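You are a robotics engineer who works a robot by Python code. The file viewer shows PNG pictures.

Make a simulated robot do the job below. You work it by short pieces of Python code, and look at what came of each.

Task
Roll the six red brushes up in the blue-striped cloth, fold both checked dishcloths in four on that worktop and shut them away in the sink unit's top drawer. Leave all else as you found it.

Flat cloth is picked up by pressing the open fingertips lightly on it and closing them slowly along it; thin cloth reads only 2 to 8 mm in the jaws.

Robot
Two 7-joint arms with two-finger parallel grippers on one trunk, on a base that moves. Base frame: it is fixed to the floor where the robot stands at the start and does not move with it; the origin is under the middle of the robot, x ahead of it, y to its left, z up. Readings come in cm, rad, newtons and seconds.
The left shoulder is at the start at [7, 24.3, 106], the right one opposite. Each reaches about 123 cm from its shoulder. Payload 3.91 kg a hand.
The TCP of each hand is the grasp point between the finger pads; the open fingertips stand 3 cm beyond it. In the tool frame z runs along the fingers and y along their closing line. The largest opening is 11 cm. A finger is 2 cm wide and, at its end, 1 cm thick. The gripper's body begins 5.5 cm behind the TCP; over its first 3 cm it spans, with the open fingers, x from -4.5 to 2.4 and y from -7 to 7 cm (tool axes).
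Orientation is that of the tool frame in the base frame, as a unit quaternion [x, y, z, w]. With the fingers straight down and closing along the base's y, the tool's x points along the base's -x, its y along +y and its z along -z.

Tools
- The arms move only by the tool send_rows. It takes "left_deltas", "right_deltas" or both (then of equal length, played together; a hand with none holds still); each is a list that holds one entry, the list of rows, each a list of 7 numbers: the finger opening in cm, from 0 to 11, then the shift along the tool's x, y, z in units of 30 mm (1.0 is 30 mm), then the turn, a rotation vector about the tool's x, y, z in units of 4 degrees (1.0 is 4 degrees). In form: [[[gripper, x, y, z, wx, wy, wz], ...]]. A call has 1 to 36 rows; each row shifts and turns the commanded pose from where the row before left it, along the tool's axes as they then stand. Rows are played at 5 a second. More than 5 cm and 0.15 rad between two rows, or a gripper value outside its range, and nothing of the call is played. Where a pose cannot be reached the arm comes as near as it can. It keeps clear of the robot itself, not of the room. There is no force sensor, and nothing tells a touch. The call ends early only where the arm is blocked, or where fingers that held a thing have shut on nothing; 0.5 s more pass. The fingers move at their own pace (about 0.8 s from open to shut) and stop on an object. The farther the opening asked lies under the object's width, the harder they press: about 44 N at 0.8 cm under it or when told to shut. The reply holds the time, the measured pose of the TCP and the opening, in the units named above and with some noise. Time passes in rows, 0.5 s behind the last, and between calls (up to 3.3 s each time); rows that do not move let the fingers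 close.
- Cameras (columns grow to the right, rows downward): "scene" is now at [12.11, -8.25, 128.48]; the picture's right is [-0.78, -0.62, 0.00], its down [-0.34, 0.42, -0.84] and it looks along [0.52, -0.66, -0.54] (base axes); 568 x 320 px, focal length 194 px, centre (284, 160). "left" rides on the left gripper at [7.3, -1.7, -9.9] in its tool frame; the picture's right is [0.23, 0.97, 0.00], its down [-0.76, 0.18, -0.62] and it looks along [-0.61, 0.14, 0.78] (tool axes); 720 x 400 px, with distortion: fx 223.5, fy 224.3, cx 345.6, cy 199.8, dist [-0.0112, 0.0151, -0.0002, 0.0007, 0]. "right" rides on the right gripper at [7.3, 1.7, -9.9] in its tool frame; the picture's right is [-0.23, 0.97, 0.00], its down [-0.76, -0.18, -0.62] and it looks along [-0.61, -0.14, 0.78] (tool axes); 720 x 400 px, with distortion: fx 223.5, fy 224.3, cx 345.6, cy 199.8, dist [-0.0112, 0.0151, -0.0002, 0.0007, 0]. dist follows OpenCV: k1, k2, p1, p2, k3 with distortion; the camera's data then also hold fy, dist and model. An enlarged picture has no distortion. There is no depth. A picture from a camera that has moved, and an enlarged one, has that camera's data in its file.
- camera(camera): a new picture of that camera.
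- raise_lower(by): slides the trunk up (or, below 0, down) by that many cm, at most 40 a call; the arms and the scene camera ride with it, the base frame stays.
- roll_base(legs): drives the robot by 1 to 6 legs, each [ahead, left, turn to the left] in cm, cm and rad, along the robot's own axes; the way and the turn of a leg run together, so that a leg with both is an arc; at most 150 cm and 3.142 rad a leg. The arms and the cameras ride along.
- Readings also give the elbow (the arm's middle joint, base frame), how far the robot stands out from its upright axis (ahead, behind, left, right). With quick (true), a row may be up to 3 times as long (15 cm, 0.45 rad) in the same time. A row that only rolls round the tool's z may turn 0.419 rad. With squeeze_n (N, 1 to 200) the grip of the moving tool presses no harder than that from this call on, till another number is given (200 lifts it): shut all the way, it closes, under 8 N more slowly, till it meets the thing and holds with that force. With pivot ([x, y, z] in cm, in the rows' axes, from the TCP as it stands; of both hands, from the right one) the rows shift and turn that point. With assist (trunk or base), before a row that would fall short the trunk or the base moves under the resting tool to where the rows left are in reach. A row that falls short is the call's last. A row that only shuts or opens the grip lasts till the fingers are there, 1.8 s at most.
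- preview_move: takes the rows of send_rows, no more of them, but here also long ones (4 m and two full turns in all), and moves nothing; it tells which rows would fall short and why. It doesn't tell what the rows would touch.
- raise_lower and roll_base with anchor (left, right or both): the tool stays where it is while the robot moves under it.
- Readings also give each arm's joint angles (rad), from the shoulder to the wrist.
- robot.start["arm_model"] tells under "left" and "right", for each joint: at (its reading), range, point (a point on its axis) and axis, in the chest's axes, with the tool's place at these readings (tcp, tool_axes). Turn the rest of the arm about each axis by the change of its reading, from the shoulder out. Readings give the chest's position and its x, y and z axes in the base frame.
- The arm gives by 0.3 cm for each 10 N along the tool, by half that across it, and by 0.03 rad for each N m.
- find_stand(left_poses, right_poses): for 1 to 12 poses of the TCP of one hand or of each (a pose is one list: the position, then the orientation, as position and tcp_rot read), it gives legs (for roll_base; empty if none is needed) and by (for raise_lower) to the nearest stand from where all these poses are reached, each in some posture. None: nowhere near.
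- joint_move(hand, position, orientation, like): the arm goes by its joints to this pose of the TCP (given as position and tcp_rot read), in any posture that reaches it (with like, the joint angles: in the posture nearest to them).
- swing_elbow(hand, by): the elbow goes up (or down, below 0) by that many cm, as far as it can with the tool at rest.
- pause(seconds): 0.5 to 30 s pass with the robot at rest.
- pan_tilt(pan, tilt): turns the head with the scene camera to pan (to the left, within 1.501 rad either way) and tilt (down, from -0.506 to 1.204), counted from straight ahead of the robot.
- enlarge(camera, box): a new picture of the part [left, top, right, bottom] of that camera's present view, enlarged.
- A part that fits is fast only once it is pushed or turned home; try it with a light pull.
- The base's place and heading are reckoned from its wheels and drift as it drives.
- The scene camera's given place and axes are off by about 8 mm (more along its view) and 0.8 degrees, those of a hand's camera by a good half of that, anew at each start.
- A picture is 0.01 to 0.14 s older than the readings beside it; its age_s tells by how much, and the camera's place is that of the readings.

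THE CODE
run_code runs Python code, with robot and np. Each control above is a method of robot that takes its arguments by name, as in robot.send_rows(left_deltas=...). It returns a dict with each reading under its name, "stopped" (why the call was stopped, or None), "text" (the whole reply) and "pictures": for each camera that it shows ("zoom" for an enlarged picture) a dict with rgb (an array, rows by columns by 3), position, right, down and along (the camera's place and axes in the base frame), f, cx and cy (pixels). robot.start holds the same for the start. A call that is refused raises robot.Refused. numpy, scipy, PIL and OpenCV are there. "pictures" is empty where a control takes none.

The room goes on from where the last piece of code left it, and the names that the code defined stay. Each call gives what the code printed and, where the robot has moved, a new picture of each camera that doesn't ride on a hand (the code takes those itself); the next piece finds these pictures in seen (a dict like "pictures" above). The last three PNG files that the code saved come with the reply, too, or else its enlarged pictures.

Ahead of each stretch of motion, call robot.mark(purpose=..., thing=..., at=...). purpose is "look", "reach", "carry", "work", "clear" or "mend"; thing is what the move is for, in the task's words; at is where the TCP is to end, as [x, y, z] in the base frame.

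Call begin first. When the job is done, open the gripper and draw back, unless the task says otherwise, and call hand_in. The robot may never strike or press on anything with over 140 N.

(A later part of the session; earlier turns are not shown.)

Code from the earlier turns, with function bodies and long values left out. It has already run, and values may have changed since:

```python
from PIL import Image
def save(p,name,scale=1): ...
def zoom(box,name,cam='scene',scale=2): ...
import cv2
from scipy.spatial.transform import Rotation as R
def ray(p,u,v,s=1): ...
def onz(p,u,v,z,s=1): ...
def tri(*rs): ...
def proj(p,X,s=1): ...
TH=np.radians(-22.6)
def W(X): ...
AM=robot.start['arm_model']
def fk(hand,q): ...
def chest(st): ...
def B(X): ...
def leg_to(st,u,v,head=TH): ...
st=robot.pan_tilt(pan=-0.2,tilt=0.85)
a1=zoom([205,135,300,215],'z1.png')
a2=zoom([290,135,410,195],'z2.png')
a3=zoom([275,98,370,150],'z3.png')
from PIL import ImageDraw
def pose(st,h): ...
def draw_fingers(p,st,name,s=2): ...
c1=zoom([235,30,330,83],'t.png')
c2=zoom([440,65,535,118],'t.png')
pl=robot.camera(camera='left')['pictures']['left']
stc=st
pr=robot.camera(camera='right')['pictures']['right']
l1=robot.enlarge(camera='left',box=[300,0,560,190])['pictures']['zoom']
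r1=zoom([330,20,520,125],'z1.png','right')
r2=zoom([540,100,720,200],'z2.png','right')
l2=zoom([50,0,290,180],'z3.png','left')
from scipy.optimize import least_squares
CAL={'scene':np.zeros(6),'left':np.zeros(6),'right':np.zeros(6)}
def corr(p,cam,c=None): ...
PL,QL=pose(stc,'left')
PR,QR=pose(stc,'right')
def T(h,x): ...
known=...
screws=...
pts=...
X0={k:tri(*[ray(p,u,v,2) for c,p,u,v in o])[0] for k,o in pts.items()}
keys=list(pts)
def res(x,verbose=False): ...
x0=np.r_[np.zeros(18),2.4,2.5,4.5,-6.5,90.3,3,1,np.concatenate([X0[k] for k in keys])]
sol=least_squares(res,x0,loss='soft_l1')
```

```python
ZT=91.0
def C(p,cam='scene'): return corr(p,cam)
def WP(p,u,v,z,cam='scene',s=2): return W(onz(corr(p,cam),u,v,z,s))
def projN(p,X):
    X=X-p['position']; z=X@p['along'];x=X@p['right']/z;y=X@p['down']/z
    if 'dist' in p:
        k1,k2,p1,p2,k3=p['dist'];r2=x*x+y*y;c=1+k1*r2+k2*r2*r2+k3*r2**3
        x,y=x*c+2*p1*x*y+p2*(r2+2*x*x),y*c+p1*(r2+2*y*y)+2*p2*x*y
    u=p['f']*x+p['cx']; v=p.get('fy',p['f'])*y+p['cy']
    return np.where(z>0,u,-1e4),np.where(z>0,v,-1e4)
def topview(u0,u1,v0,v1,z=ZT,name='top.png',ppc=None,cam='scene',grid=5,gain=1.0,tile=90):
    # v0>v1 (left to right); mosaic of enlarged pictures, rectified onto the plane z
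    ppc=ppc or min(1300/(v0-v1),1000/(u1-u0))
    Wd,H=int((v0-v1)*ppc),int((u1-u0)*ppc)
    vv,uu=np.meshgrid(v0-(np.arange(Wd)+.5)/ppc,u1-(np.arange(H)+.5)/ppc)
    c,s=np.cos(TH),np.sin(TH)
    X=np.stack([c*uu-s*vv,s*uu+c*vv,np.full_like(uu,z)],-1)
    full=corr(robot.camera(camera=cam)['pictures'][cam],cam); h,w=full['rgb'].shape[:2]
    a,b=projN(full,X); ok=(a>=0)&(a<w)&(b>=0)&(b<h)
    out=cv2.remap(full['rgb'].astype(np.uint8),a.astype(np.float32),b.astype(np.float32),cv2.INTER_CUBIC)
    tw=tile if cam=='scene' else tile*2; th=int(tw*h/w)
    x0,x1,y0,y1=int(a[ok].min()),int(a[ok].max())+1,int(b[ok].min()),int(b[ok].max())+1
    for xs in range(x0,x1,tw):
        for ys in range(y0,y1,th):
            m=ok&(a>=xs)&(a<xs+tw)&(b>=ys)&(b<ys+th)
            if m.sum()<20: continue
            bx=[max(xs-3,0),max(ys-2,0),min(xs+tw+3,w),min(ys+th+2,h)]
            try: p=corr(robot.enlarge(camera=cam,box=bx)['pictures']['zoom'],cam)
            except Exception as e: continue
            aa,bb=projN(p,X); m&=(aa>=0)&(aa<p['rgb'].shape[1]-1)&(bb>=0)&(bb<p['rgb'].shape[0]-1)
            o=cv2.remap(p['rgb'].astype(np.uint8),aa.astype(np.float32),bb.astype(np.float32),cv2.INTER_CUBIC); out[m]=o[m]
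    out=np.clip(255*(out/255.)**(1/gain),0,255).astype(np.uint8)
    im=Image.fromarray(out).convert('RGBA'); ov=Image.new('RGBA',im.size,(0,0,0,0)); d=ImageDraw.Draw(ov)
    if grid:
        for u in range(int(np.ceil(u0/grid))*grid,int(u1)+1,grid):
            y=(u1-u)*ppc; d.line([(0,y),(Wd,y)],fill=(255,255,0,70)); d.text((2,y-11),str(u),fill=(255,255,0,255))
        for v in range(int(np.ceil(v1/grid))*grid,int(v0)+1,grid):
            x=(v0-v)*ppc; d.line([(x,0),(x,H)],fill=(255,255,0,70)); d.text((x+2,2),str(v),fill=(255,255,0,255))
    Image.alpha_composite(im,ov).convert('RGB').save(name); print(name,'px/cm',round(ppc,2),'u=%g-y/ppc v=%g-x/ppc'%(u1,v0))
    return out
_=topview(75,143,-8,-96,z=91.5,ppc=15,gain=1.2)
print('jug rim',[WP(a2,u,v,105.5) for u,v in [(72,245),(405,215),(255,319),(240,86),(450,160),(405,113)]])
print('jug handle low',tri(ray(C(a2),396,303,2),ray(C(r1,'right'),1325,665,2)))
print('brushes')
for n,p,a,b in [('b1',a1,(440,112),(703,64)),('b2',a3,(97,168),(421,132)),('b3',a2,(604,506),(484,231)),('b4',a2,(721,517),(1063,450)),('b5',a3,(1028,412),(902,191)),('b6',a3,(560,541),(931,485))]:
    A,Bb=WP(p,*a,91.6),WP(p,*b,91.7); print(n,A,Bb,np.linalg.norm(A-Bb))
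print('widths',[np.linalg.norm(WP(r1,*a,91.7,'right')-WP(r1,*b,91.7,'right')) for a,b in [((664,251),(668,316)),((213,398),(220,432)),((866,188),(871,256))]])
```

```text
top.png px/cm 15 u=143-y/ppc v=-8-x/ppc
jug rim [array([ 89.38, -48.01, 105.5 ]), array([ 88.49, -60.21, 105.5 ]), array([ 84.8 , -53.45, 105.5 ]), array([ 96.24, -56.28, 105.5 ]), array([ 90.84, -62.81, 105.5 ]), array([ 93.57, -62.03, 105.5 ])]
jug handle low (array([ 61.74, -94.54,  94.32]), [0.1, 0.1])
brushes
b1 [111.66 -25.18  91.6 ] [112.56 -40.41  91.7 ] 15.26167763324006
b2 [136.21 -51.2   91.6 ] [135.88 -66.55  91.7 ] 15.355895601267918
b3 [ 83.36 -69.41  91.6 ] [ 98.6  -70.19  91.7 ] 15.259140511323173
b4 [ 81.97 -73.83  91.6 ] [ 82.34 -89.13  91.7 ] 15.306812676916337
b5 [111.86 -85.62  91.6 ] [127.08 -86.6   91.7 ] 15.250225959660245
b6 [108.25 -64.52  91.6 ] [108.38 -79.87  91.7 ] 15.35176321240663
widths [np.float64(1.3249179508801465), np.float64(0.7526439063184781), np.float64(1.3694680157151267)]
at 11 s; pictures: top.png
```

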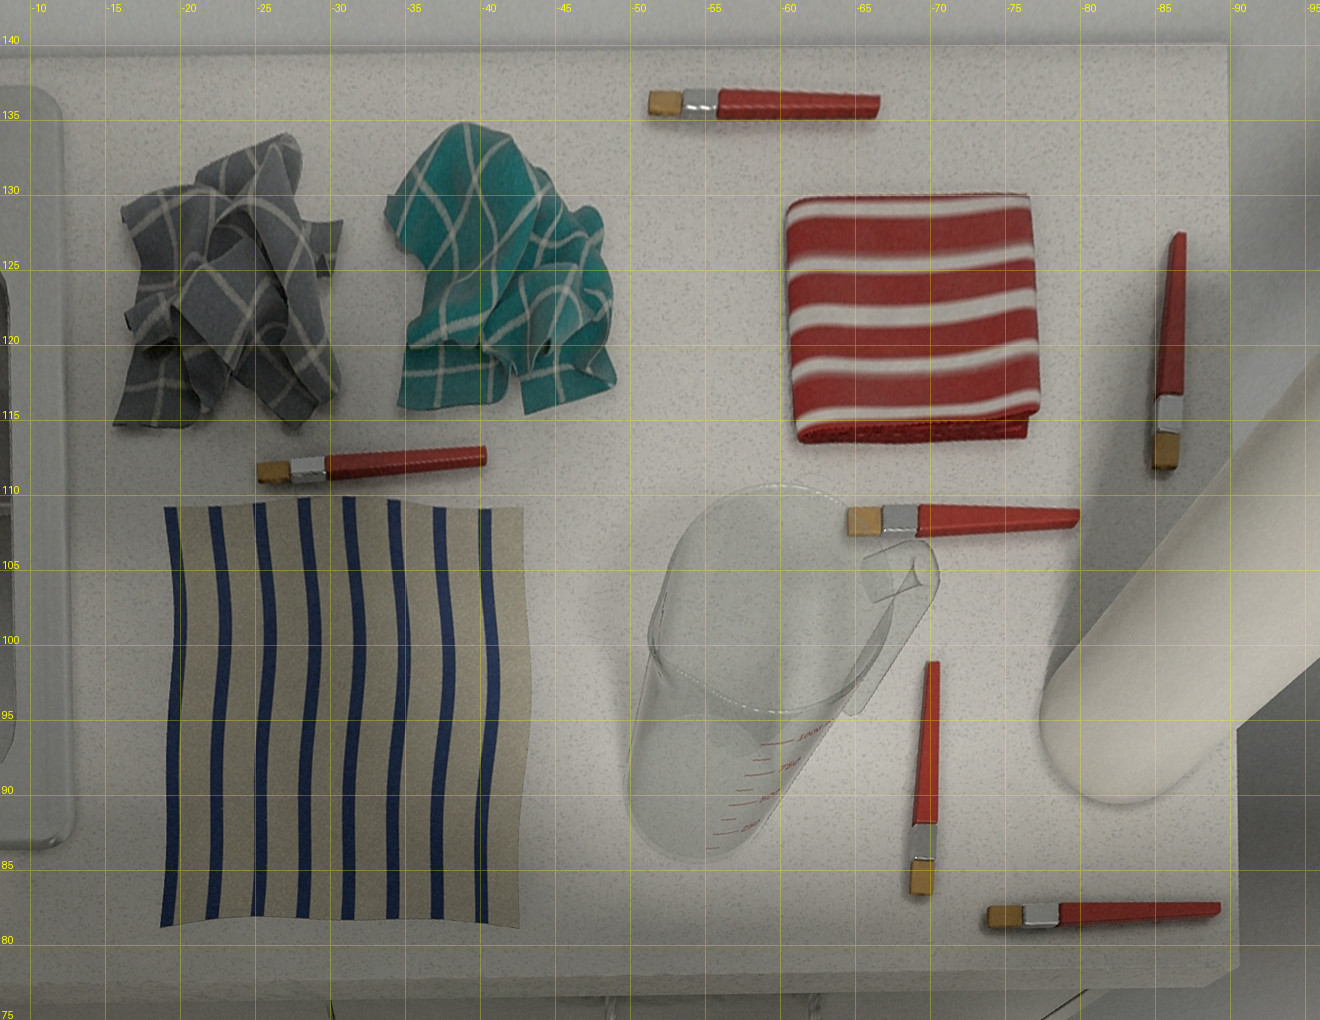

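```python
RB=R.from_euler('z',TH); R0=R.from_quat([0,1,0,0])
def ori(yaw=0,lean=0,side=0):
    # in worktop axes. lean>0: wrist leans toward the robot (-u); side>0: wrist leans to the left (+v)
    return R.from_euler('x',-side,degrees=True)*R.from_euler('y',-lean,degrees=True)*R.from_euler('z',yaw,degrees=True)*R0
CMD={}
def sync(st,hands=('left','right')):
    for h in hands:
        P,Q=pose(st,h); g=CMD[h]['g'] if h in CMD else st[h+'_grip_width']
        CMD[h]=dict(p=W(P)+(RB.inv()*Q).apply([0,0,3.]),r=RB.inv()*Q,g=g)   # p is the fingertip midpoint
sync(st)
def tip(st,h):
    P,Q=pose(st,h); return W(P+Q.apply([0,0,3.]))
def wp(p=None,r=None,g=None,v=4.0,b=0.,w=0.13,hold=0): return dict(p=None if p is None else np.array(p,float),r=r,g=g,v=v,b=b,w=w,hold=hold)
def plan(h,wps,start=None,acc=1.3):
    cur=dict(start or CMD[h]); out=[]; seg=[dict(cur,b=0)]
    def flush(seg):
        if len(seg)<2: return []
        n=len(seg)-1; N=60; P=np.array([s['p'] for s in seg]); L=np.linalg.norm(np.diff(P,axis=0),axis=1)
        ss=np.linspace(0,n,n*N+1); ii=np.minimum(ss.astype(int),n-1); ff=ss-ii
        pos=P[ii]+(P[ii+1]-P[ii])*ff[:,None]
        for k in range(1,n):
            b=seg[k]['b']
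            if b>0 and L[k-1]>1e-3 and L[k]>1e-3:
                f0=min(b/L[k-1],.5);f1=min(b/L[k],.5); A=P[k]+(P[k-1]-P[k])*f0;Cc=P[k]+(P[k+1]-P[k])*f1
                m=(ss>=k-f0)&(ss<=k+f1); t=np.where(ss[m]<k,.5*(ss[m]-k+f0)/f0,.5+.5*(ss[m]-k)/f1)[:,None]
                pos[m]=(1-t)**2*A+2*t*(1-t)*P[k]+t*t*Cc
        rv=[(seg[k]['r'].inv()*seg[k+1]['r']).as_rotvec() for k in range(n)]
        def rot(s):
            i=min(int(s),n-1); return seg[i]['r']*R.from_rotvec(rv[i]*(s-i))
        rots=R.concatenate([rot(s) for s in ss]); tcp=pos-rots.apply([0,0,3.])
        dp=np.maximum(np.linalg.norm(np.diff(pos,axis=0),axis=1),np.linalg.norm(np.diff(tcp,axis=0),axis=1)); j=ii[:-1]
        dr=np.array([np.linalg.norm(r) for r in rv])[j]/N
        ds=np.maximum(np.maximum(dp,dr*30),1e-6)
        vmax=ds/np.maximum(np.maximum(dp/np.array([s['v'] for s in seg[1:]])[j],dr/np.array([s['w'] for s in seg[1:]])[j]),1e-6/4)
        vv=vmax.copy(); v=0.5
        for k in range(len(vv)): v=min(vv[k],np.sqrt(v*v+2*acc*ds[k])); vv[k]=v
        v=0.35
        for k in range(len(vv))[::-1]: v=min(vv[k],np.sqrt(v*v+2*acc*ds[k])); vv[k]=v
        t=np.r_[0,np.cumsum(ds/vv)]; K=max(1,int(np.ceil(t[-1]-1e-6))); res=[]
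        G=np.array([s['g'] for s in seg])
        for s in np.interp(np.linspace(0,t[-1],K+1)[1:],t,ss):
            i=min(int(s),n-1)
            res.append(dict(p=np.array([np.interp(s,ss,pos[:,a]) for a in range(3)]),r=rot(s),g=float(G[i+1])))
        return res
    for w_ in wps:
        nxt=dict(p=cur['p'] if w_['p'] is None else w_['p'],r=cur['r'] if w_['r'] is None else w_['r'],g=cur['g'] if w_['g'] is None else w_['g'])
        moved=np.linalg.norm(nxt['p']-cur['p'])>1e-4 or (cur['r'].inv()*nxt['r']).magnitude()>1e-4
        if moved: seg.append(dict(nxt,v=w_['v'],w=w_['w'],b=w_['b']))
        if (not moved) or w_['b']==0 or w_['hold']:
            out+=flush(seg); seg=[dict(nxt,b=0)]
            out+=[dict(nxt)]*(w_['hold'] if moved else max(1,w_['hold']))
        cur=nxt
    out+=flush(seg); return out
def rows(start,tr):
    o=[];c=start
    for n in tr:
        d=c['r'].inv().apply((n['p']-n['r'].apply([0,0,3.]))-(c['p']-c['r'].apply([0,0,3.])))/3
        w=np.degrees((c['r'].inv()*n['r']).as_rotvec())/4
        o.append([float(np.clip(n['g'],0,11))]+[float(x) for x in d]+[float(x) for x in w]); c=n
    return o
def pad(TR):
    n=max(len(t) for t in TR.values()); return {h:t+[t[-1]]*(n-len(t)) for h,t in TR.items()},n
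def brief(s):
    for h in ('left','right'):
        print(h,'tip',tip(s,h),'cmd',CMD[h]['p'],'g',s[h+'_grip_width'],'elbow',W(s[h+'_elbow']),'q',s[h+'_joint angles'])
    print('t',s['time'],'stopped',s['stopped'])
def play(TR,quiet=False,**kw):
    global st
    TR,n=pad(TR); k=0; parts=int(np.ceil(n/36)); size=int(np.ceil(n/parts))
    while k<n:
        a={h+'_deltas':[rows(CMD[h],t[k:k+size])] for h,t in TR.items()}
        st=robot.send_rows(**a,**kw)
        for h,t in TR.items(): CMD[h]=dict(t[min(k+size,n)-1])
        if st['stopped']:
            print('STOPPED',st['text']); sync(st,TR.keys()); return False
        k+=size
    if not quiet: brief(st)
    return True
def go(left=None,right=None,**kw):
    return play({h:plan(h,w) for h,w in (('left',left),('right',right)) if w},**kw)
def prev(left=None,right=None,TR=None):
    TR,n=pad(TR or {h:plan(h,w) for h,w in (('left',left),('right',right)) if w})
    step=int(np.ceil(n/36)); idx=list(range(n-1,-1,-step))[::-1]
    r=robot.preview_move(**{h+'_deltas':[rows(CMD[h],[t[i] for i in idx])] for h,t in TR.items()}); print(n,'rows;',r['text']); return r
def mark(purpose,thing,p): robot.mark(purpose=purpose,thing=thing,at=[float(x) for x in B(np.array(p,float)+[0,0,3])])
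print(CMD)
r=prev(left=[wp([112.05,-31.7,99],ori(-86.6),2.6)],right=[wp([78,-82,118],ori(45),3,b=8),wp([82.2,-80.5,98],ori(91.4,8))])
print({k:v for k,v in r.items() if k!='text'})
print('wall',W(onz(C(pr,'right'),690,311,0,2)),W(onz(C(pr,'right'),640,320,0,2)))
_=zoom([290,130,390,190],'z1.png','right')
```

```text
{'left': {'p': array([113.79, -46.45, 123.63]), 'r': Rotation.from_matrix(array([[-1.  , -0.01, -0.  ],
                            [-0.01,  1.  ,  0.  ],
                            [ 0.  ,  0.  , -1.  ]])), 'g': 11.0}, 'right': {'p': array([ 80.58, -91.35, 126.03]), 'r': Rotation.from_matrix(array([[-1.  , -0.01, -0.  ],
                            [-0.01,  1.  ,  0.  ],
                            [ 0.  ,  0.  , -1.  ]])), 'g': 11.0}}
15 rows; every row is in reach
{'stopped': None, 'every row is in reach': '', 'pictures': {}}
wall [ 143.6  -106.22    0.  ] [ 143.1  -123.84    0.  ]
at 11 s; pictures: scene, z1.png
```

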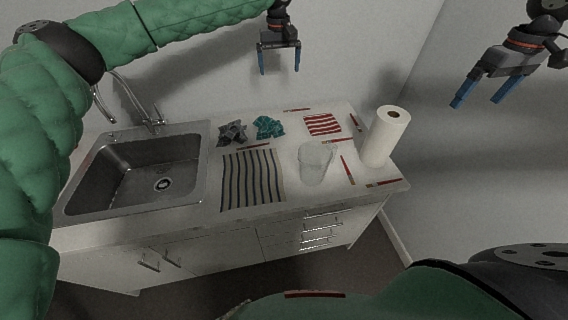

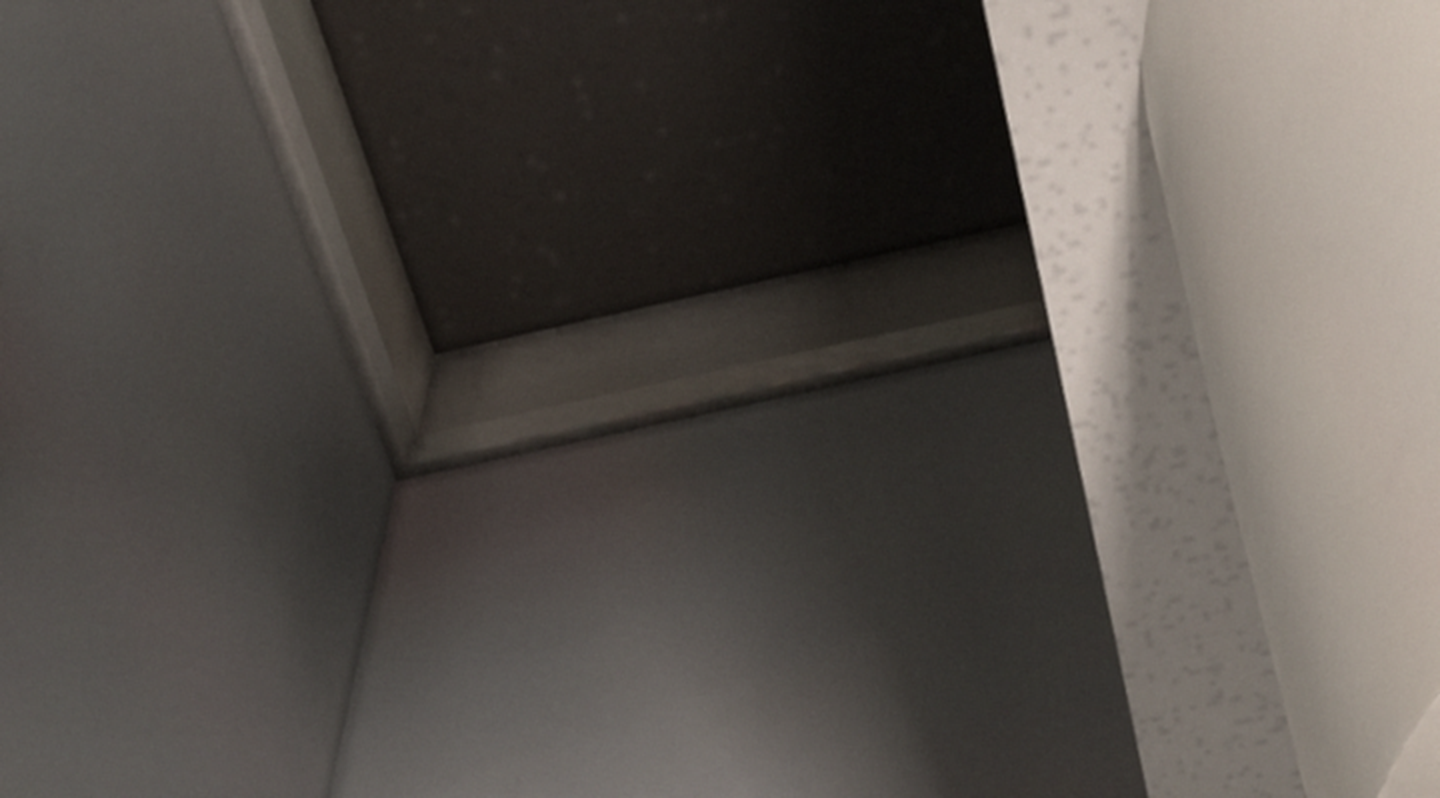

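```python
print('skirt',WP(_,436,352,0,'right'),WP(_,1025,222,0,'right'),'top',WP(_,398,478,9,'right'))
sc=C(seen['scene']); base=W(onz(sc,155,131,ZT)); print('tap',base)
def onv(p,u,v,vv,s=1):
    o,d=ray(p,u,v,s);o=W(o);d=W(d);return o+d*(vv-o[1])/d[1]
print('spout',onv(sc,113,122,base[1]),onv(sc,108,72,base[1]))
mark('reach','red brush',[112.05,-31.7,97])
go(left=[wp([112.05,-31.7,97],ori(-86.6),2.6)],right=[wp([78,-83,117],ori(45,2),3,b=8),wp([81.8,-80.5,97],ori(91.4,5))])
pl=robot.camera(camera='left')['pictures']['left']; draw_fingers(C(pl,'left'),st,'l.png')
pr=robot.camera(camera='right')['pictures']['right']; draw_fingers(C(pr,'right'),st,'r.png')
```

```text
skirt [ 140.51 -123.86    0.  ] [140.13 -93.1    0.  ] top [ 142.4  -125.51    9.  ]
tap [133.18  15.38  91.  ]
spout [113.89  15.38 111.33] [129.    15.38 122.82]
left tip [111.97 -31.66  97.13] cmd [112.05 -31.7   97.  ] g 2.62 elbow [ 88.76  12.9  127.1 ] q [1.435, 0.501, -1.656, 1.672, 1.428, -1.433, -0.332]
right tip [ 81.77 -80.44  97.  ] cmd [ 81.8 -80.5  97. ] g 2.99 elbow [  43.88 -112.69  134.2 ] q [0.253, 1.599, -0.628, 2.365, 1.244, -1.229, -0.749]
t 14.8 stopped None
at 15 s; pictures: scene, l.png, r.png
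```

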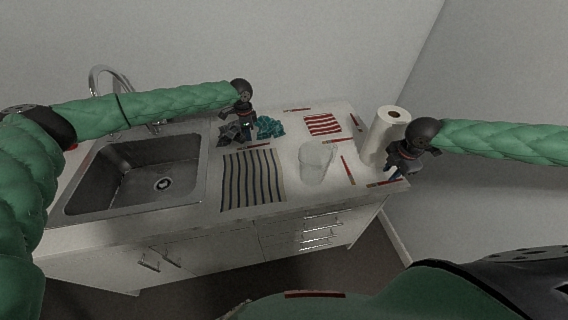

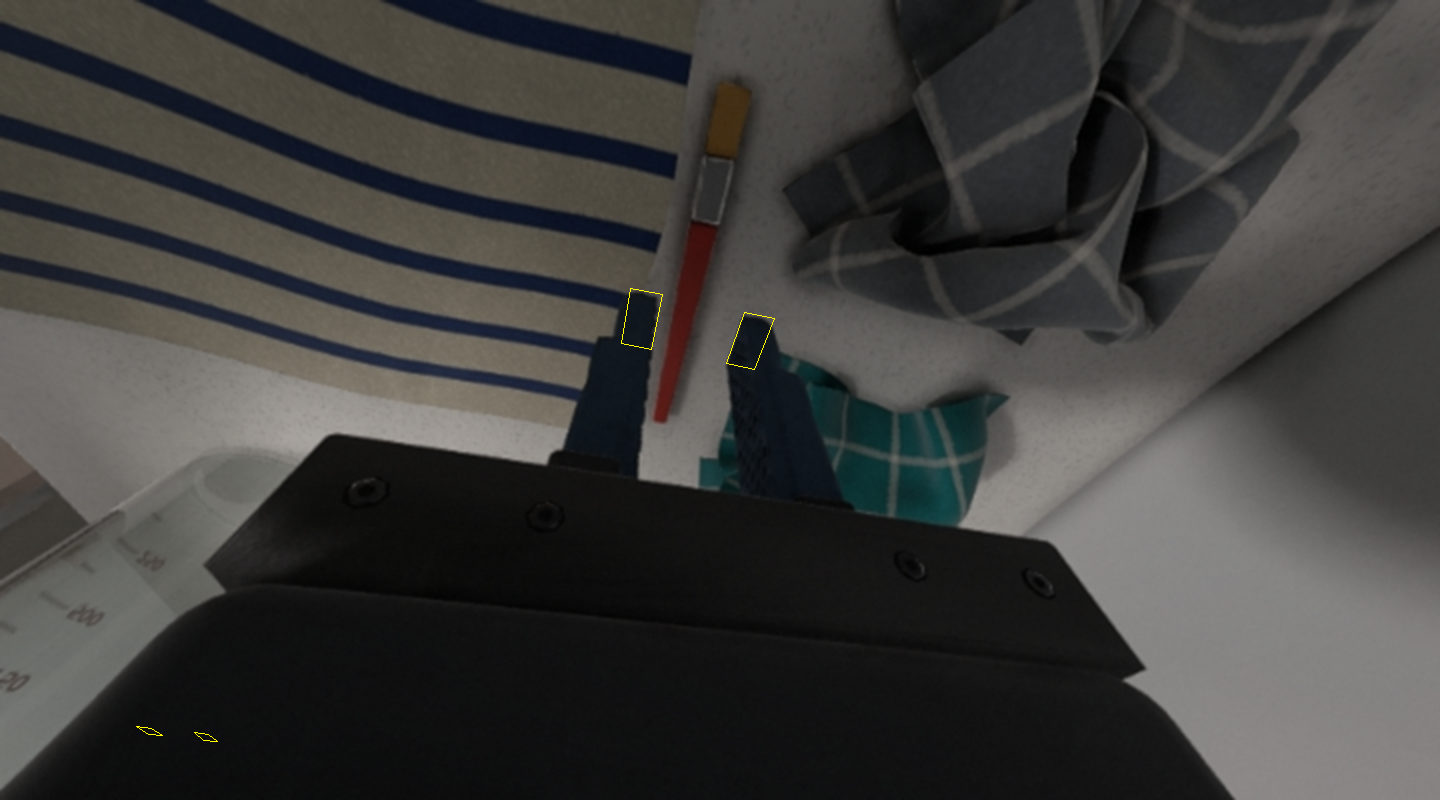

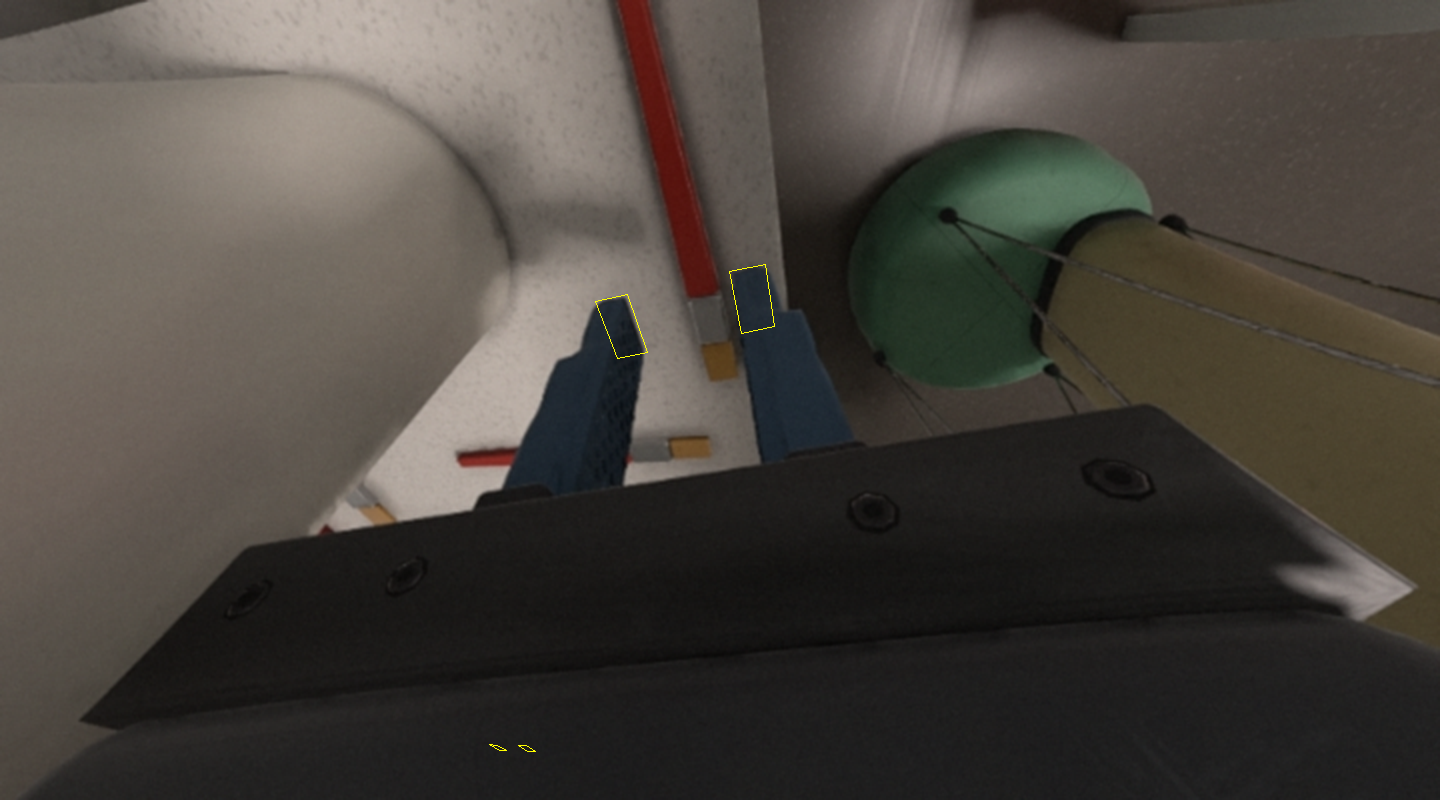

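```python
print(st['stands out'])
l3=zoom([290,20,430,140],'z1.png','left')
r3=zoom([300,120,420,200],'z2.png','right')
a4=zoom([215,128,295,173],'z3.png')
```

```text
[84.0, 27.0, 55.0, 87.0]
at 15 s; pictures: z1.png, z2.png, z3.png
```

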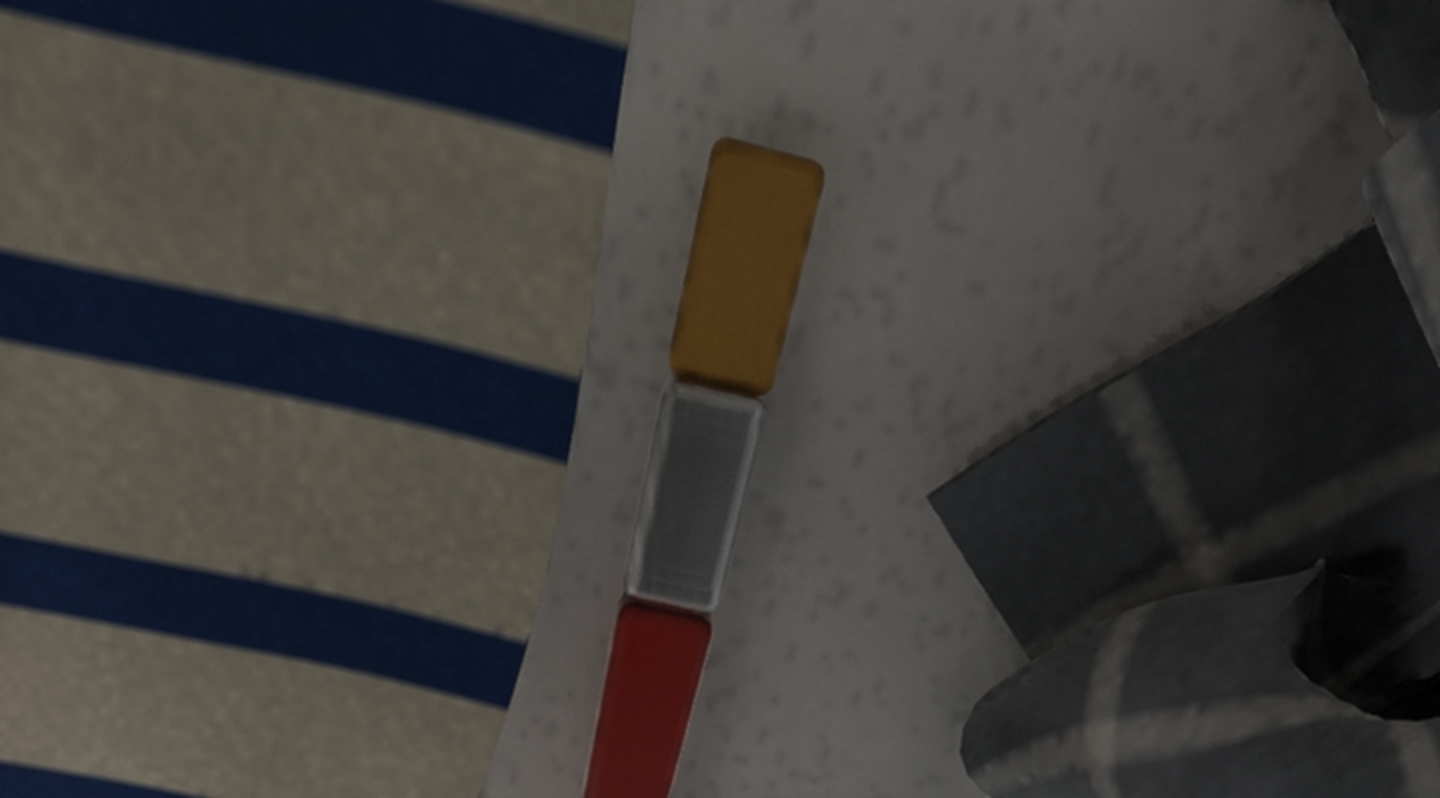

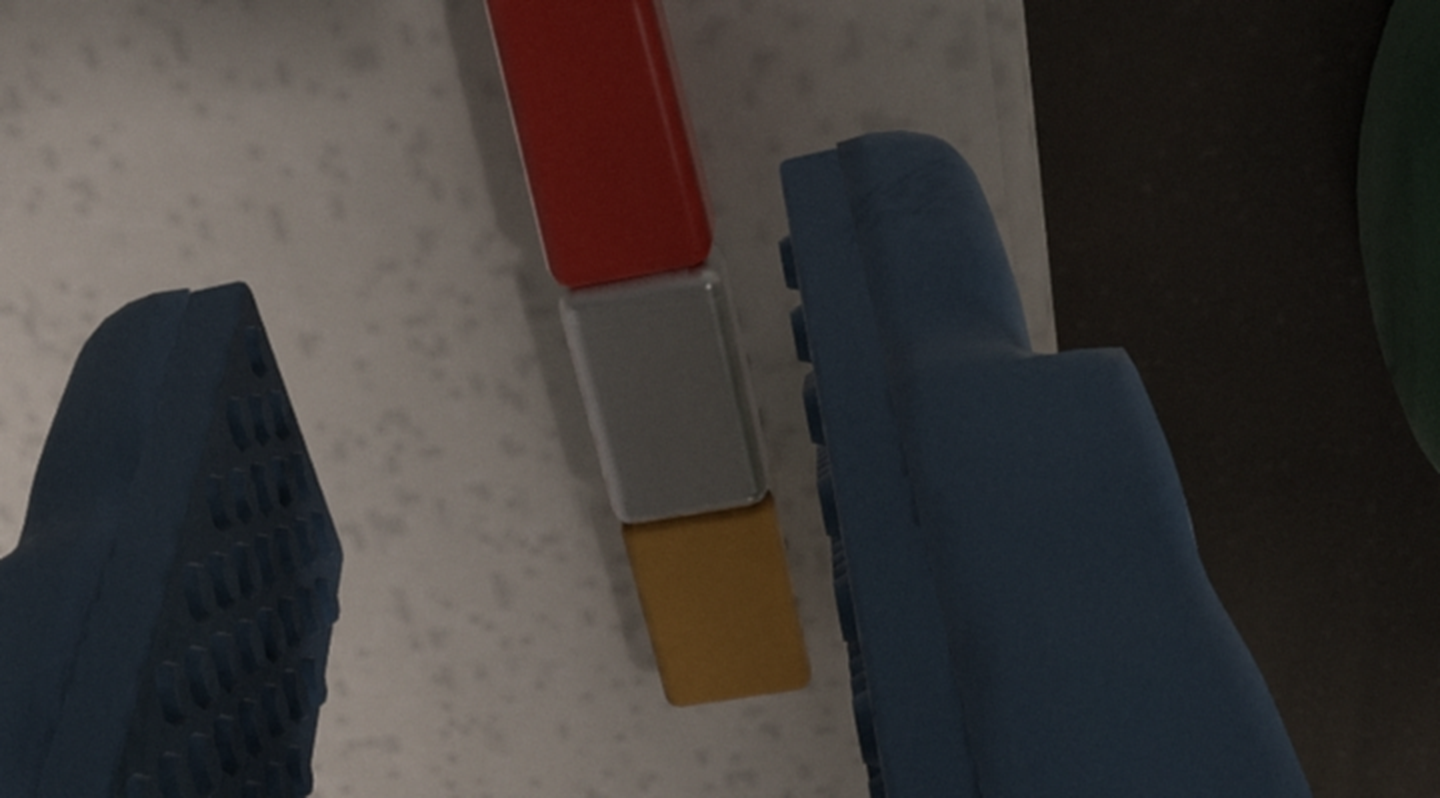

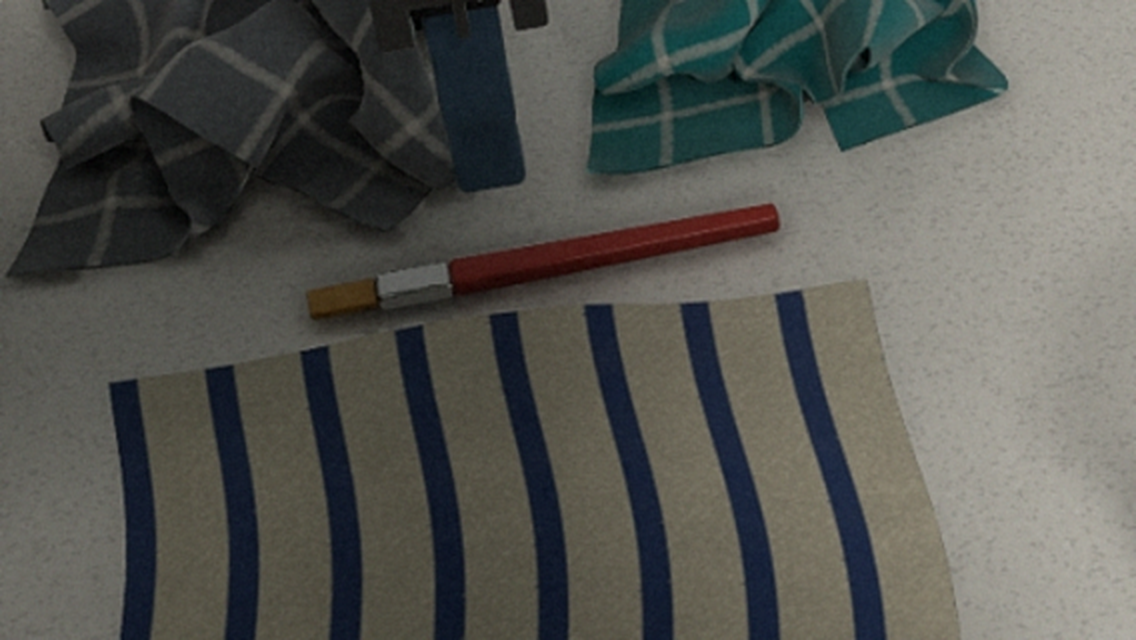

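```python
def TRI(*obs):
    x,e=tri(*[ray(corr(p,c),u,v,2) for c,p,u,v in obs]); return W(x),e
print('cloth edge stripe3',TRI(('left',l3,612,152),('scene',a4,330,347)),TRI(('left',l3,566,462),('scene',a4,424,326)),TRI(('left',l3,510,708),('scene',a4,518,312)))
print('b1 ferrule top',TRI(('left',l3,697,495),('scene',a4,414,275)))
print('b1 end',TRI(('left',pl,660,420),('scene',a4,776,210)))
print('b4 ferrule top',TRI(('right',r3,660,400),('right',r1,721,263)),TRI(('right',r3,660,400),('scene',a2,800,500)))
print('b1 w',np.linalg.norm(WP(l3,624,598,91.8,'left')-WP(l3,715,614,91.8,'left')),'b4 w',np.linalg.norm(WP(r3,558,295,91.8,'right')-WP(r3,722,268,91.8,'right')))
print(WP(pr,633,0,91.8,'right'),WP(pr,720,379,91.7,'right'),WP(pl,734,84,91.7,'left'),WP(pl,660,420,91.8,'left'))
```

```text
cloth edge stripe3 (array([109.94, -25.77,  90.97]), [0.07, 0.07]) (array([110.26, -28.76,  91.03]), [0.07, 0.07]) (array([110.32, -31.77,  91.03]), [0.07, 0.07])
b1 ferrule top (array([111.76, -28.58,  91.84]), [0.02, 0.02])
b1 end (array([112.67, -40.42,  91.65]), [0.04, 0.04])
b4 ferrule top (array([ 81.91, -77.42,  92.04]), [0.03, 0.03]) (array([ 82.01, -77.25,  91.76]), [0.03, 0.03])
b1 w 1.093774742082074 b4 w 1.3944131788432945
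[ 82.24 -87.83  91.8 ] [ 82.02 -74.06  91.7 ] [111.4  -25.29  91.7 ] [112.62 -40.25  91.8 ]
at 15 s; pictures: none, as the robot has not moved
```

```python
def simarm(h,tr,s0):
    c,A=chest(s0); q=np.array(s0[h+'_joint angles'],float); lo,hi=np.array(AM[h]['range']).T; out=[]
    p0,R_0,_,_=fk(h,q); P,Q=pose(s0,h); off=A.T@(P-c)-p0
    for n in tr:
        Pt=A.T@(B(n['p']-n['r'].apply([0,0,3.]))-c)-off; Rt=A.T@(RB*n['r']).as_matrix()
        for it in range(12):
            p,Rm,pts,axs=fk(h,q); e=np.r_[(Pt-p)/100,R.from_matrix(Rt@Rm.T).as_rotvec()]
            if np.linalg.norm(e)<1e-4: break
            J=np.r_[np.cross(axs,(p-pts)/100).T,axs.T]
            q=np.clip(q+0.7*J.T@np.linalg.solve(J@J.T+1e-4*np.eye(6),e),lo,hi)
        p,Rm,pts,axs=fk(h,q); out.append((q.copy(),np.array([W(c+A@x) for x in pts]),np.linalg.norm(e)))
    return out
OBS={'jug':((90.3,-54.3),6.6,105.8),'jugh':((92.3,-61.5),2.3,105.5),'roll':((94.8,-82.7),5.6,114.3),'tap':((114,15.4),2,123),'tap2':((124,15.4),2,126)}
def dobs(X):
    r={}
    for k,(c,rad,top) in OBS.items():
        dh=np.linalg.norm(X[:,:2]-c,axis=1)-rad; dz=X[:,2]-top
        r[k]=np.where((dh>0)&(dz>0),np.hypot(dh,dz),np.maximum(dh,dz))
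    r['wall']=142.3-X[:,0]; r['wallR']=X[:,1]+125.5
    return r
def handpts(h,n):
    w=max(5.6,n['g']/2+1.6); S=[]
    for x in (-4.5,-1,2.4):
        for y in np.linspace(-w,w,5): S+=[(x,y,-8.5,0),(x,y,-11.5,0)]
    for x in (-3.5,2.4):
        for y in (-5.6,0,5.6): S+=[(x,y,-13.5,0)]
    for y in (-1,1):
        for x in (-1,1): S+=[(x,y*(n['g']/2+0.8),0,0),(x,y*(n['g']/2+1.5),-3,0)]
    S+=[(7.3+1,1.7 if h=='right' else -1.7,-12.9-1.3,2.6),(0,0,-16,4.2),(0,0,-22,5.2)]
    S=np.array(S); return n['p']+n['r'].apply(S[:,:3]),S[:,3]
def check(h,wps=None,tr=None,s0=None):
    tr=tr or plan(h,wps); sim=simarm(h,tr,s0 or st); m={}
    for n,(q,pts,e) in zip(tr,sim):
        X,rad=handpts(h,n); t=np.linspace(0,1,12)[:,None]
        F=np.r_[pts[3]+(pts[5]-pts[3])*t,pts[1]+(pts[3]-pts[1])*t]; fr=np.r_[np.linspace(8,4.8,12),np.full(12,9.)]
        for nm,(x,r_) in (('hand',(X,rad)),('arm',(F,fr))):
            for k,d in dobs(x).items(): m[nm+'-'+k]=min(m.get(nm+'-'+k,99),float((d-r_).min()))
    print(h,len(tr),'rows; end elbow',sim[-1][1][3],'q',sim[-1][0],'maxerr',round(max(s[2] for s in sim),4),{k:round(v,1) for k,v in m.items() if v<8})
    return sim
sav=dict(CMD); sync(stc); CMD['left']['g']=CMD['right']['g']=11
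check('left',[wp([112.05,-31.7,97],ori(-86.6),2.6)],s0=stc); check('right',[wp([78,-83,117],ori(45,2),3,b=8),wp([81.8,-80.5,97],ori(91.4,5))],s0=stc)
CMD.update(sav)
mark('reach','red brush',[112.2,-31.7,91.25])
go(left=[wp([112.2,-31.7,91.25],ori(-85.3),2.2,v=1.8),wp(hold=1)],right=[wp([82.1,-80.5,91.3],ori(91,2),2.6,v=1.8),wp(hold=1)])
go(left=[wp(g=0)],right=[wp(g=0)],squeeze_n=25)
pl=robot.camera(camera='left')['pictures']['left']; draw_fingers(C(pl,'left'),st,'l.png')
pr=robot.camera(camera='right')['pictures']['right']; draw_fingers(C(pr,'right'),st,'r.png')
```

```text
left 14 rows; end elbow [ 88.96  12.86 127.08] q [ 1.43  0.5  -1.66  1.67  1.44 -1.43 -0.33] maxerr 0.0001 {}
right 15 rows; end elbow [  44.1  -112.84  133.96] q [ 0.28  1.59 -0.65  2.37  1.25 -1.24 -0.75] maxerr 0.0001 {'hand-roll': 2.5, 'arm-roll': 6.8, 'arm-wallR': 3.6}
left tip [112.11 -31.69  91.37] cmd [112.2  -31.7   91.25] g 2.2 elbow [ 88.62  12.19 124.3 ] q [1.381, 0.487, -1.686, 1.632, 1.379, -1.37, -0.323]
right tip [ 82.01 -80.38  91.58] cmd [ 82.1 -80.5  91.3] g 2.6 elbow [  44.93 -112.36  128.8 ] q [0.222, 1.501, -0.658, 2.3, 1.183, -1.269, -0.763]
t 16.9 stopped None
left tip [112.11 -31.64  91.39] cmd [112.2  -31.7   91.25] g 1.1 elbow [ 88.62  12.19 124.3 ] q [1.381, 0.487, -1.686, 1.634, 1.377, -1.372, -0.323]
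right tip [ 81.96 -80.42  91.55] cmd [ 82.1 -80.5  91.3] g 1.32 elbow [  45.02 -112.32  128.6 ] q [0.223, 1.497, -0.658, 2.299, 1.187, -1.278, -0.766]
t 18.9 stopped None
at 19 s; pictures: scene, l.png, r.png
```

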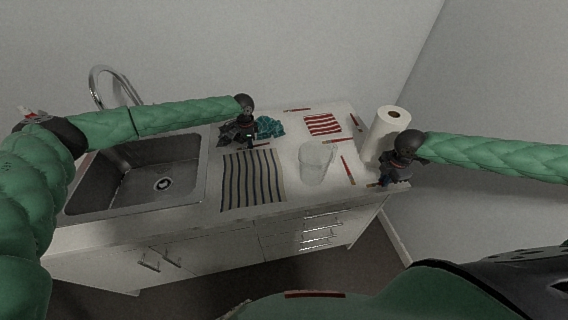

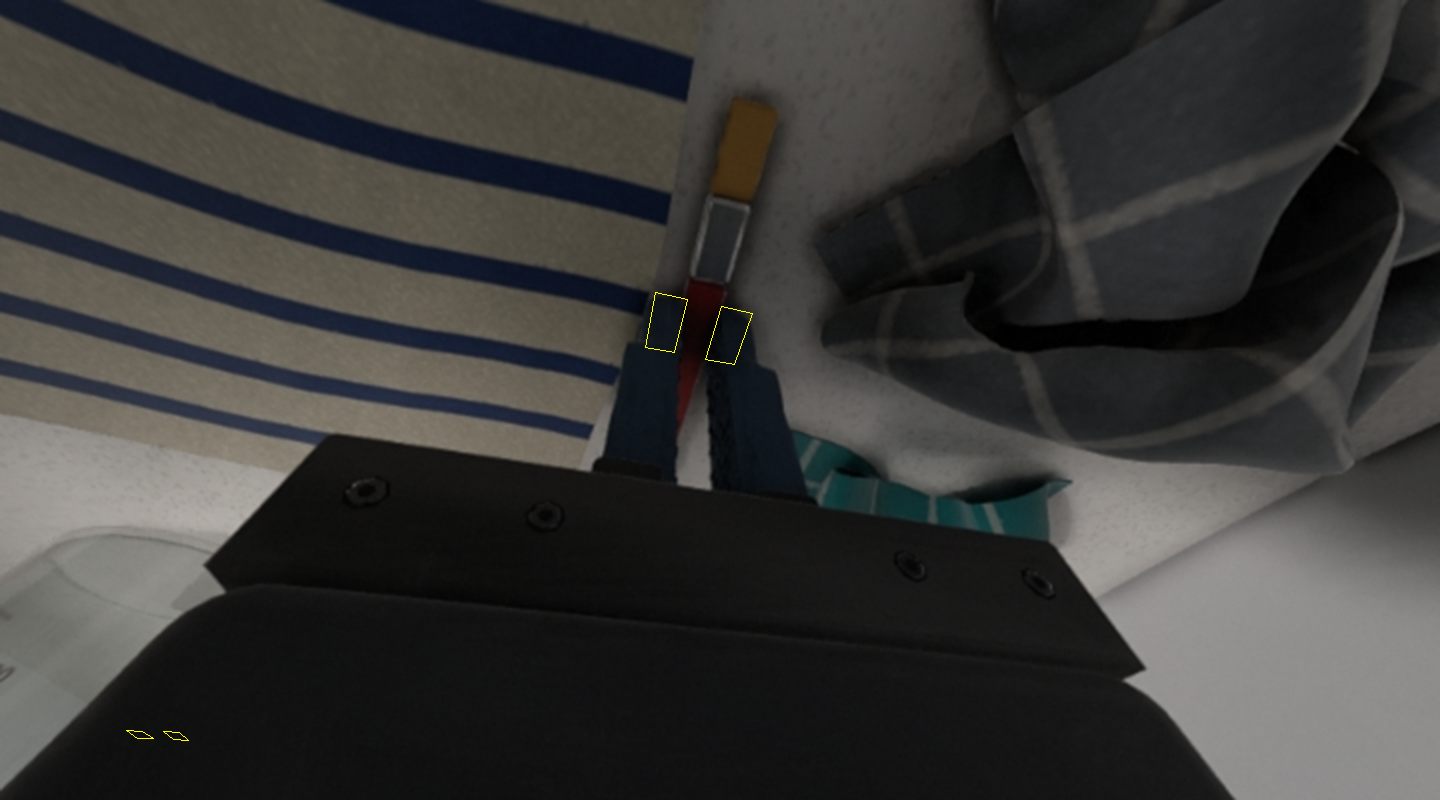

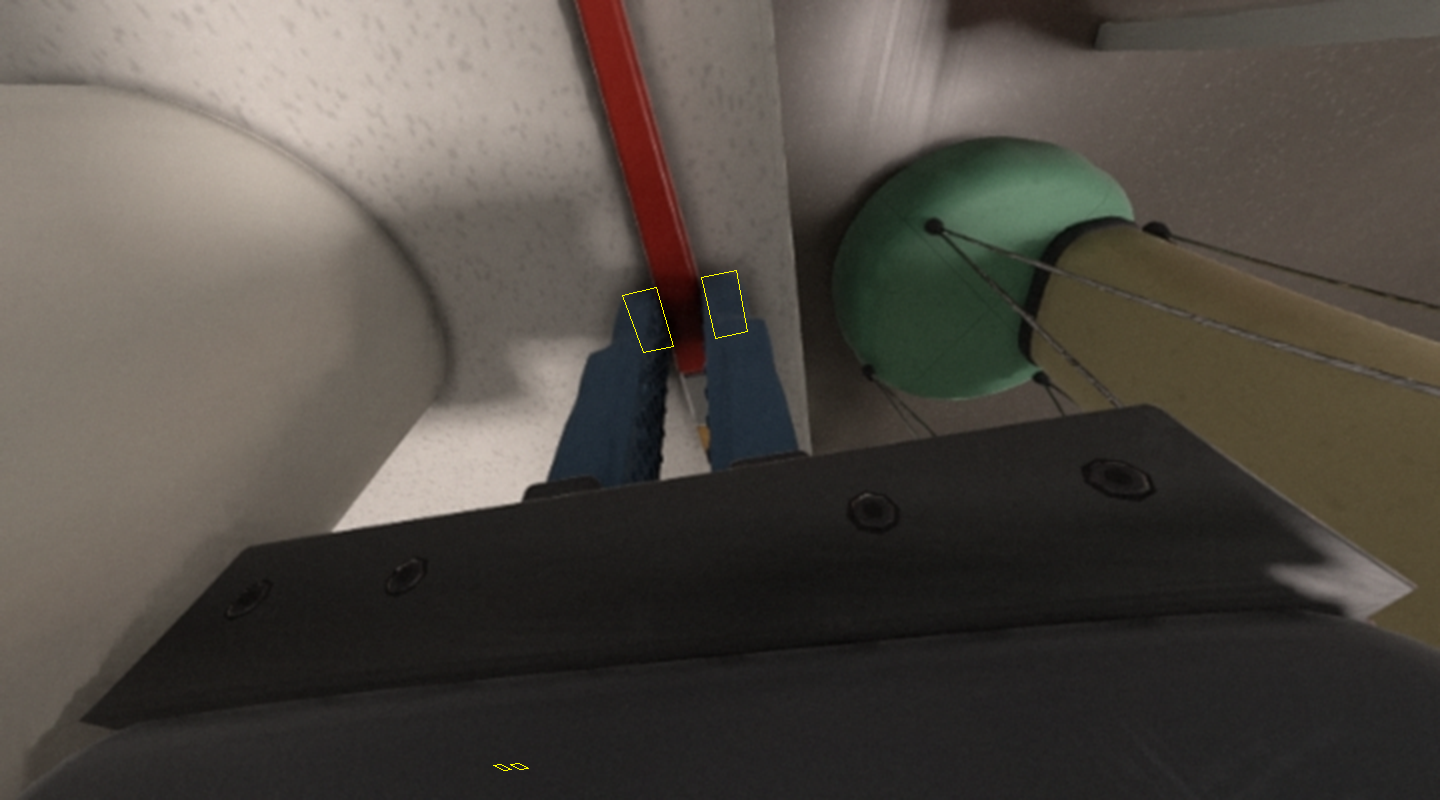

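```python
def warp(p,cam,u0,u1,v0,v1,z,ppc=25):
    vv,uu=np.meshgrid(np.arange(v0,v1,-1/ppc),np.arange(u1,u0,-1/ppc)); c,s=np.cos(TH),np.sin(TH)
    X=np.stack([c*uu-s*vv,s*uu+c*vv,np.full_like(uu,z)],-1); a,b=projN(corr(p,cam),X)
    g=cv2.cvtColor(p['rgb'].astype(np.uint8),cv2.COLOR_RGB2GRAY).astype(np.float32)
    o=cv2.remap(g,a.astype(np.float32),b.astype(np.float32),cv2.INTER_LINEAR)
    return cv2.GaussianBlur(o,(0,0),1)-cv2.GaussianBlur(o,(0,0),6)
def sweep(pa,ca,pb,cb,box,zs=np.arange(90.2,92.2,0.1)):
    out=[]
    for z in zs:
        A=warp(pa,ca,*box,z);Bm=warp(pb,cb,*box,z); m=12
        cc=cv2.matchTemplate(A,Bm[m:-m,m:-m],cv2.TM_CCOEFF_NORMED); k=np.unravel_index(cc.argmax(),cc.shape)
        out.append((round(z,2),round(float(cc.max()),2),int(k[0]-m),int(k[1]-m)))
    print(out)
r4=robot.enlarge(camera='right',box=[200,0,400,130])['pictures']['zoom']
print(WP(r3,300,50,91,'right'),WP(r3,400,250,91,'right'),WP(r4,500,100,91,'right'),WP(r4,900,600,91,'right'))
sweep(r4,'right',r1,'right',(83.5,88,-83,-88))
sweep(r4,'right',a2,'scene',(83.5,88,-83,-88))
l4=robot.enlarge(camera='left',box=[330,0,480,110])['pictures']['zoom']
sweep(l4,'left',l3,'left',(112.6,114.6,-24.5,-27))
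sweep(l4,'left',l1,'left',(112.6,114.6,-24.5,-27))
```

```text
[ 84.44 -80.52  91.  ] [ 84.08 -78.66  91.  ] [ 83.96 -87.43  91.  ] [ 82.03 -83.63  91.  ]
[(np.float64(90.2), 0.61, -2, -3), (np.float64(90.3), 0.65, -2, -3), (np.float64(90.4), 0.68, -1, -3), (np.float64(90.5), 0.72, -1, -3), (np.float64(90.6), 0.74, 0, -3), (np.float64(90.7), 0.76, 0, -3), (np.float64(90.8), 0.78, 1, -3), (np.float64(90.9), 0.78, 1, -3), (np.float64(91.0), 0.79, 2, -3), (np.float64(91.1), 0.77, 2, -3), (np.float64(91.2), 0.77, 3, -3), (np.float64(91.3), 0.73, 4, -3), (np.float64(91.4), 0.7, 4, -3), (np.float64(91.5), 0.66, 5, -3), (np.float64(91.6), 0.59, 5, -3), (np.float64(91.7), 0.53, 6, -3), (np.float64(91.8), 0.46, 7, -3), (np.float64(91.9), 0.39, 8, -3), (np.float64(92.0), 0.33, 8, -3), (np.float64(92.1), 0.29, 9, -3)]
[(np.float64(90.2), 0.1, 0, 0), (np.float64(90.3), 0.1, 0, 2), (np.float64(90.4), 0.26, 3, -12), (np.float64(90.5), 0.55, 3, -12), (np.float64(90.6), 0.62, 3, -11), (np.float64(90.7), 0.62, 3, -9), (np.float64(90.8), 0.68, 2, -6), (np.float64(90.9), 0.7, 2, -4), (np.float64(91.0), 0.71, 1, -2), (np.float64(91.1), 0.72, 1, 0), (np.float64(91.2), 0.69, 1, 2), (np.float64(91.3), 0.6, 1, 4), (np.float64(91.4), 0.45, 1, 6), (np.float64(91.5), 0.33, 0, 8), (np.float64(91.6), 0.23, 0, 10), (np.float64(91.7), 0.17, 0, 12), (np.float64(91.8), 0.11, 7, -2), (np.float64(91.9), 0.12, 7, 0), (np.float64(92.0), 0.12, 6, 2), (np.float64(92.1), 0.13, 6, 5)]
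[(np.float64(90.2), 0.96, -1, 1), (np.float64(90.3), 0.97, -1, 1), (np.float64(90.4), 0.96, -1, 1), (np.float64(90.5), 0.95, -1, 1), (np.float64(90.6), 0.95, 0, 1), (np.float64(90.7), 0.96, 0, 1), (np.float64(90.8), 0.96, 0, 1), (np.float64(90.9), 0.95, 0, 1), (np.float64(91.0), 0.93, 0, 1), (np.float64(91.1), 0.94, 1, 1), (np.float64(91.2), 0.95, 1, 1), (np.float64(91.3), 0.94, 1, 1), (np.float64(91.4), 0.92, 1, 1), (np.float64(91.5), 0.93, 2, 0), (np.float64(91.6), 0.94, 2, 0), (np.float64(91.7), 0.94, 2, 0), (np.float64(91.8), 0.92, 2, 0), (np.float64(91.9), 0.93, 3, 0), (np.float64(92.0), 0.94, 3, 0), (np.float64(92.1), 0.94, 3, 0)]
[(np.float64(90.2), 0.4, -3, 12), (np.float64(90.3), 0.69, -2, 12), (np.float64(90.4), 0.82, -2, 12), (np.float64(90.5), 0.83, -2, 10), (np.float64(90.6), 0.85, -1, 9), (np.float64(90.7), 0.85, -1, 7), (np.float64(90.8), 0.86, -1, 6), (np.float64(90.9), 0.83, 0, 4), (np.float64(91.0), 0.85, 0, 3), (np.float64(91.1), 0.82, 0, 2), (np.float64(91.2), 0.84, 1, 0), (np.float64(91.3), 0.84, 1, -1), (np.float64(91.4), 0.82, 2, -3), (np.float64(91.5), 0.85, 2, -4), (np.float64(91.6), 0.82, 2, -6), (np.float64(91.7), 0.83, 3, -7), (np.float64(91.8), 0.82, 3, -8), (np.float64(91.9), 0.79, 3, -10), (np.float64(92.0), 0.8, 4, -11), (np.float64(92.1), 0.79, 4, -12)]
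at 19 s; pictures: 063_zoom.png, 064_zoom.png
```

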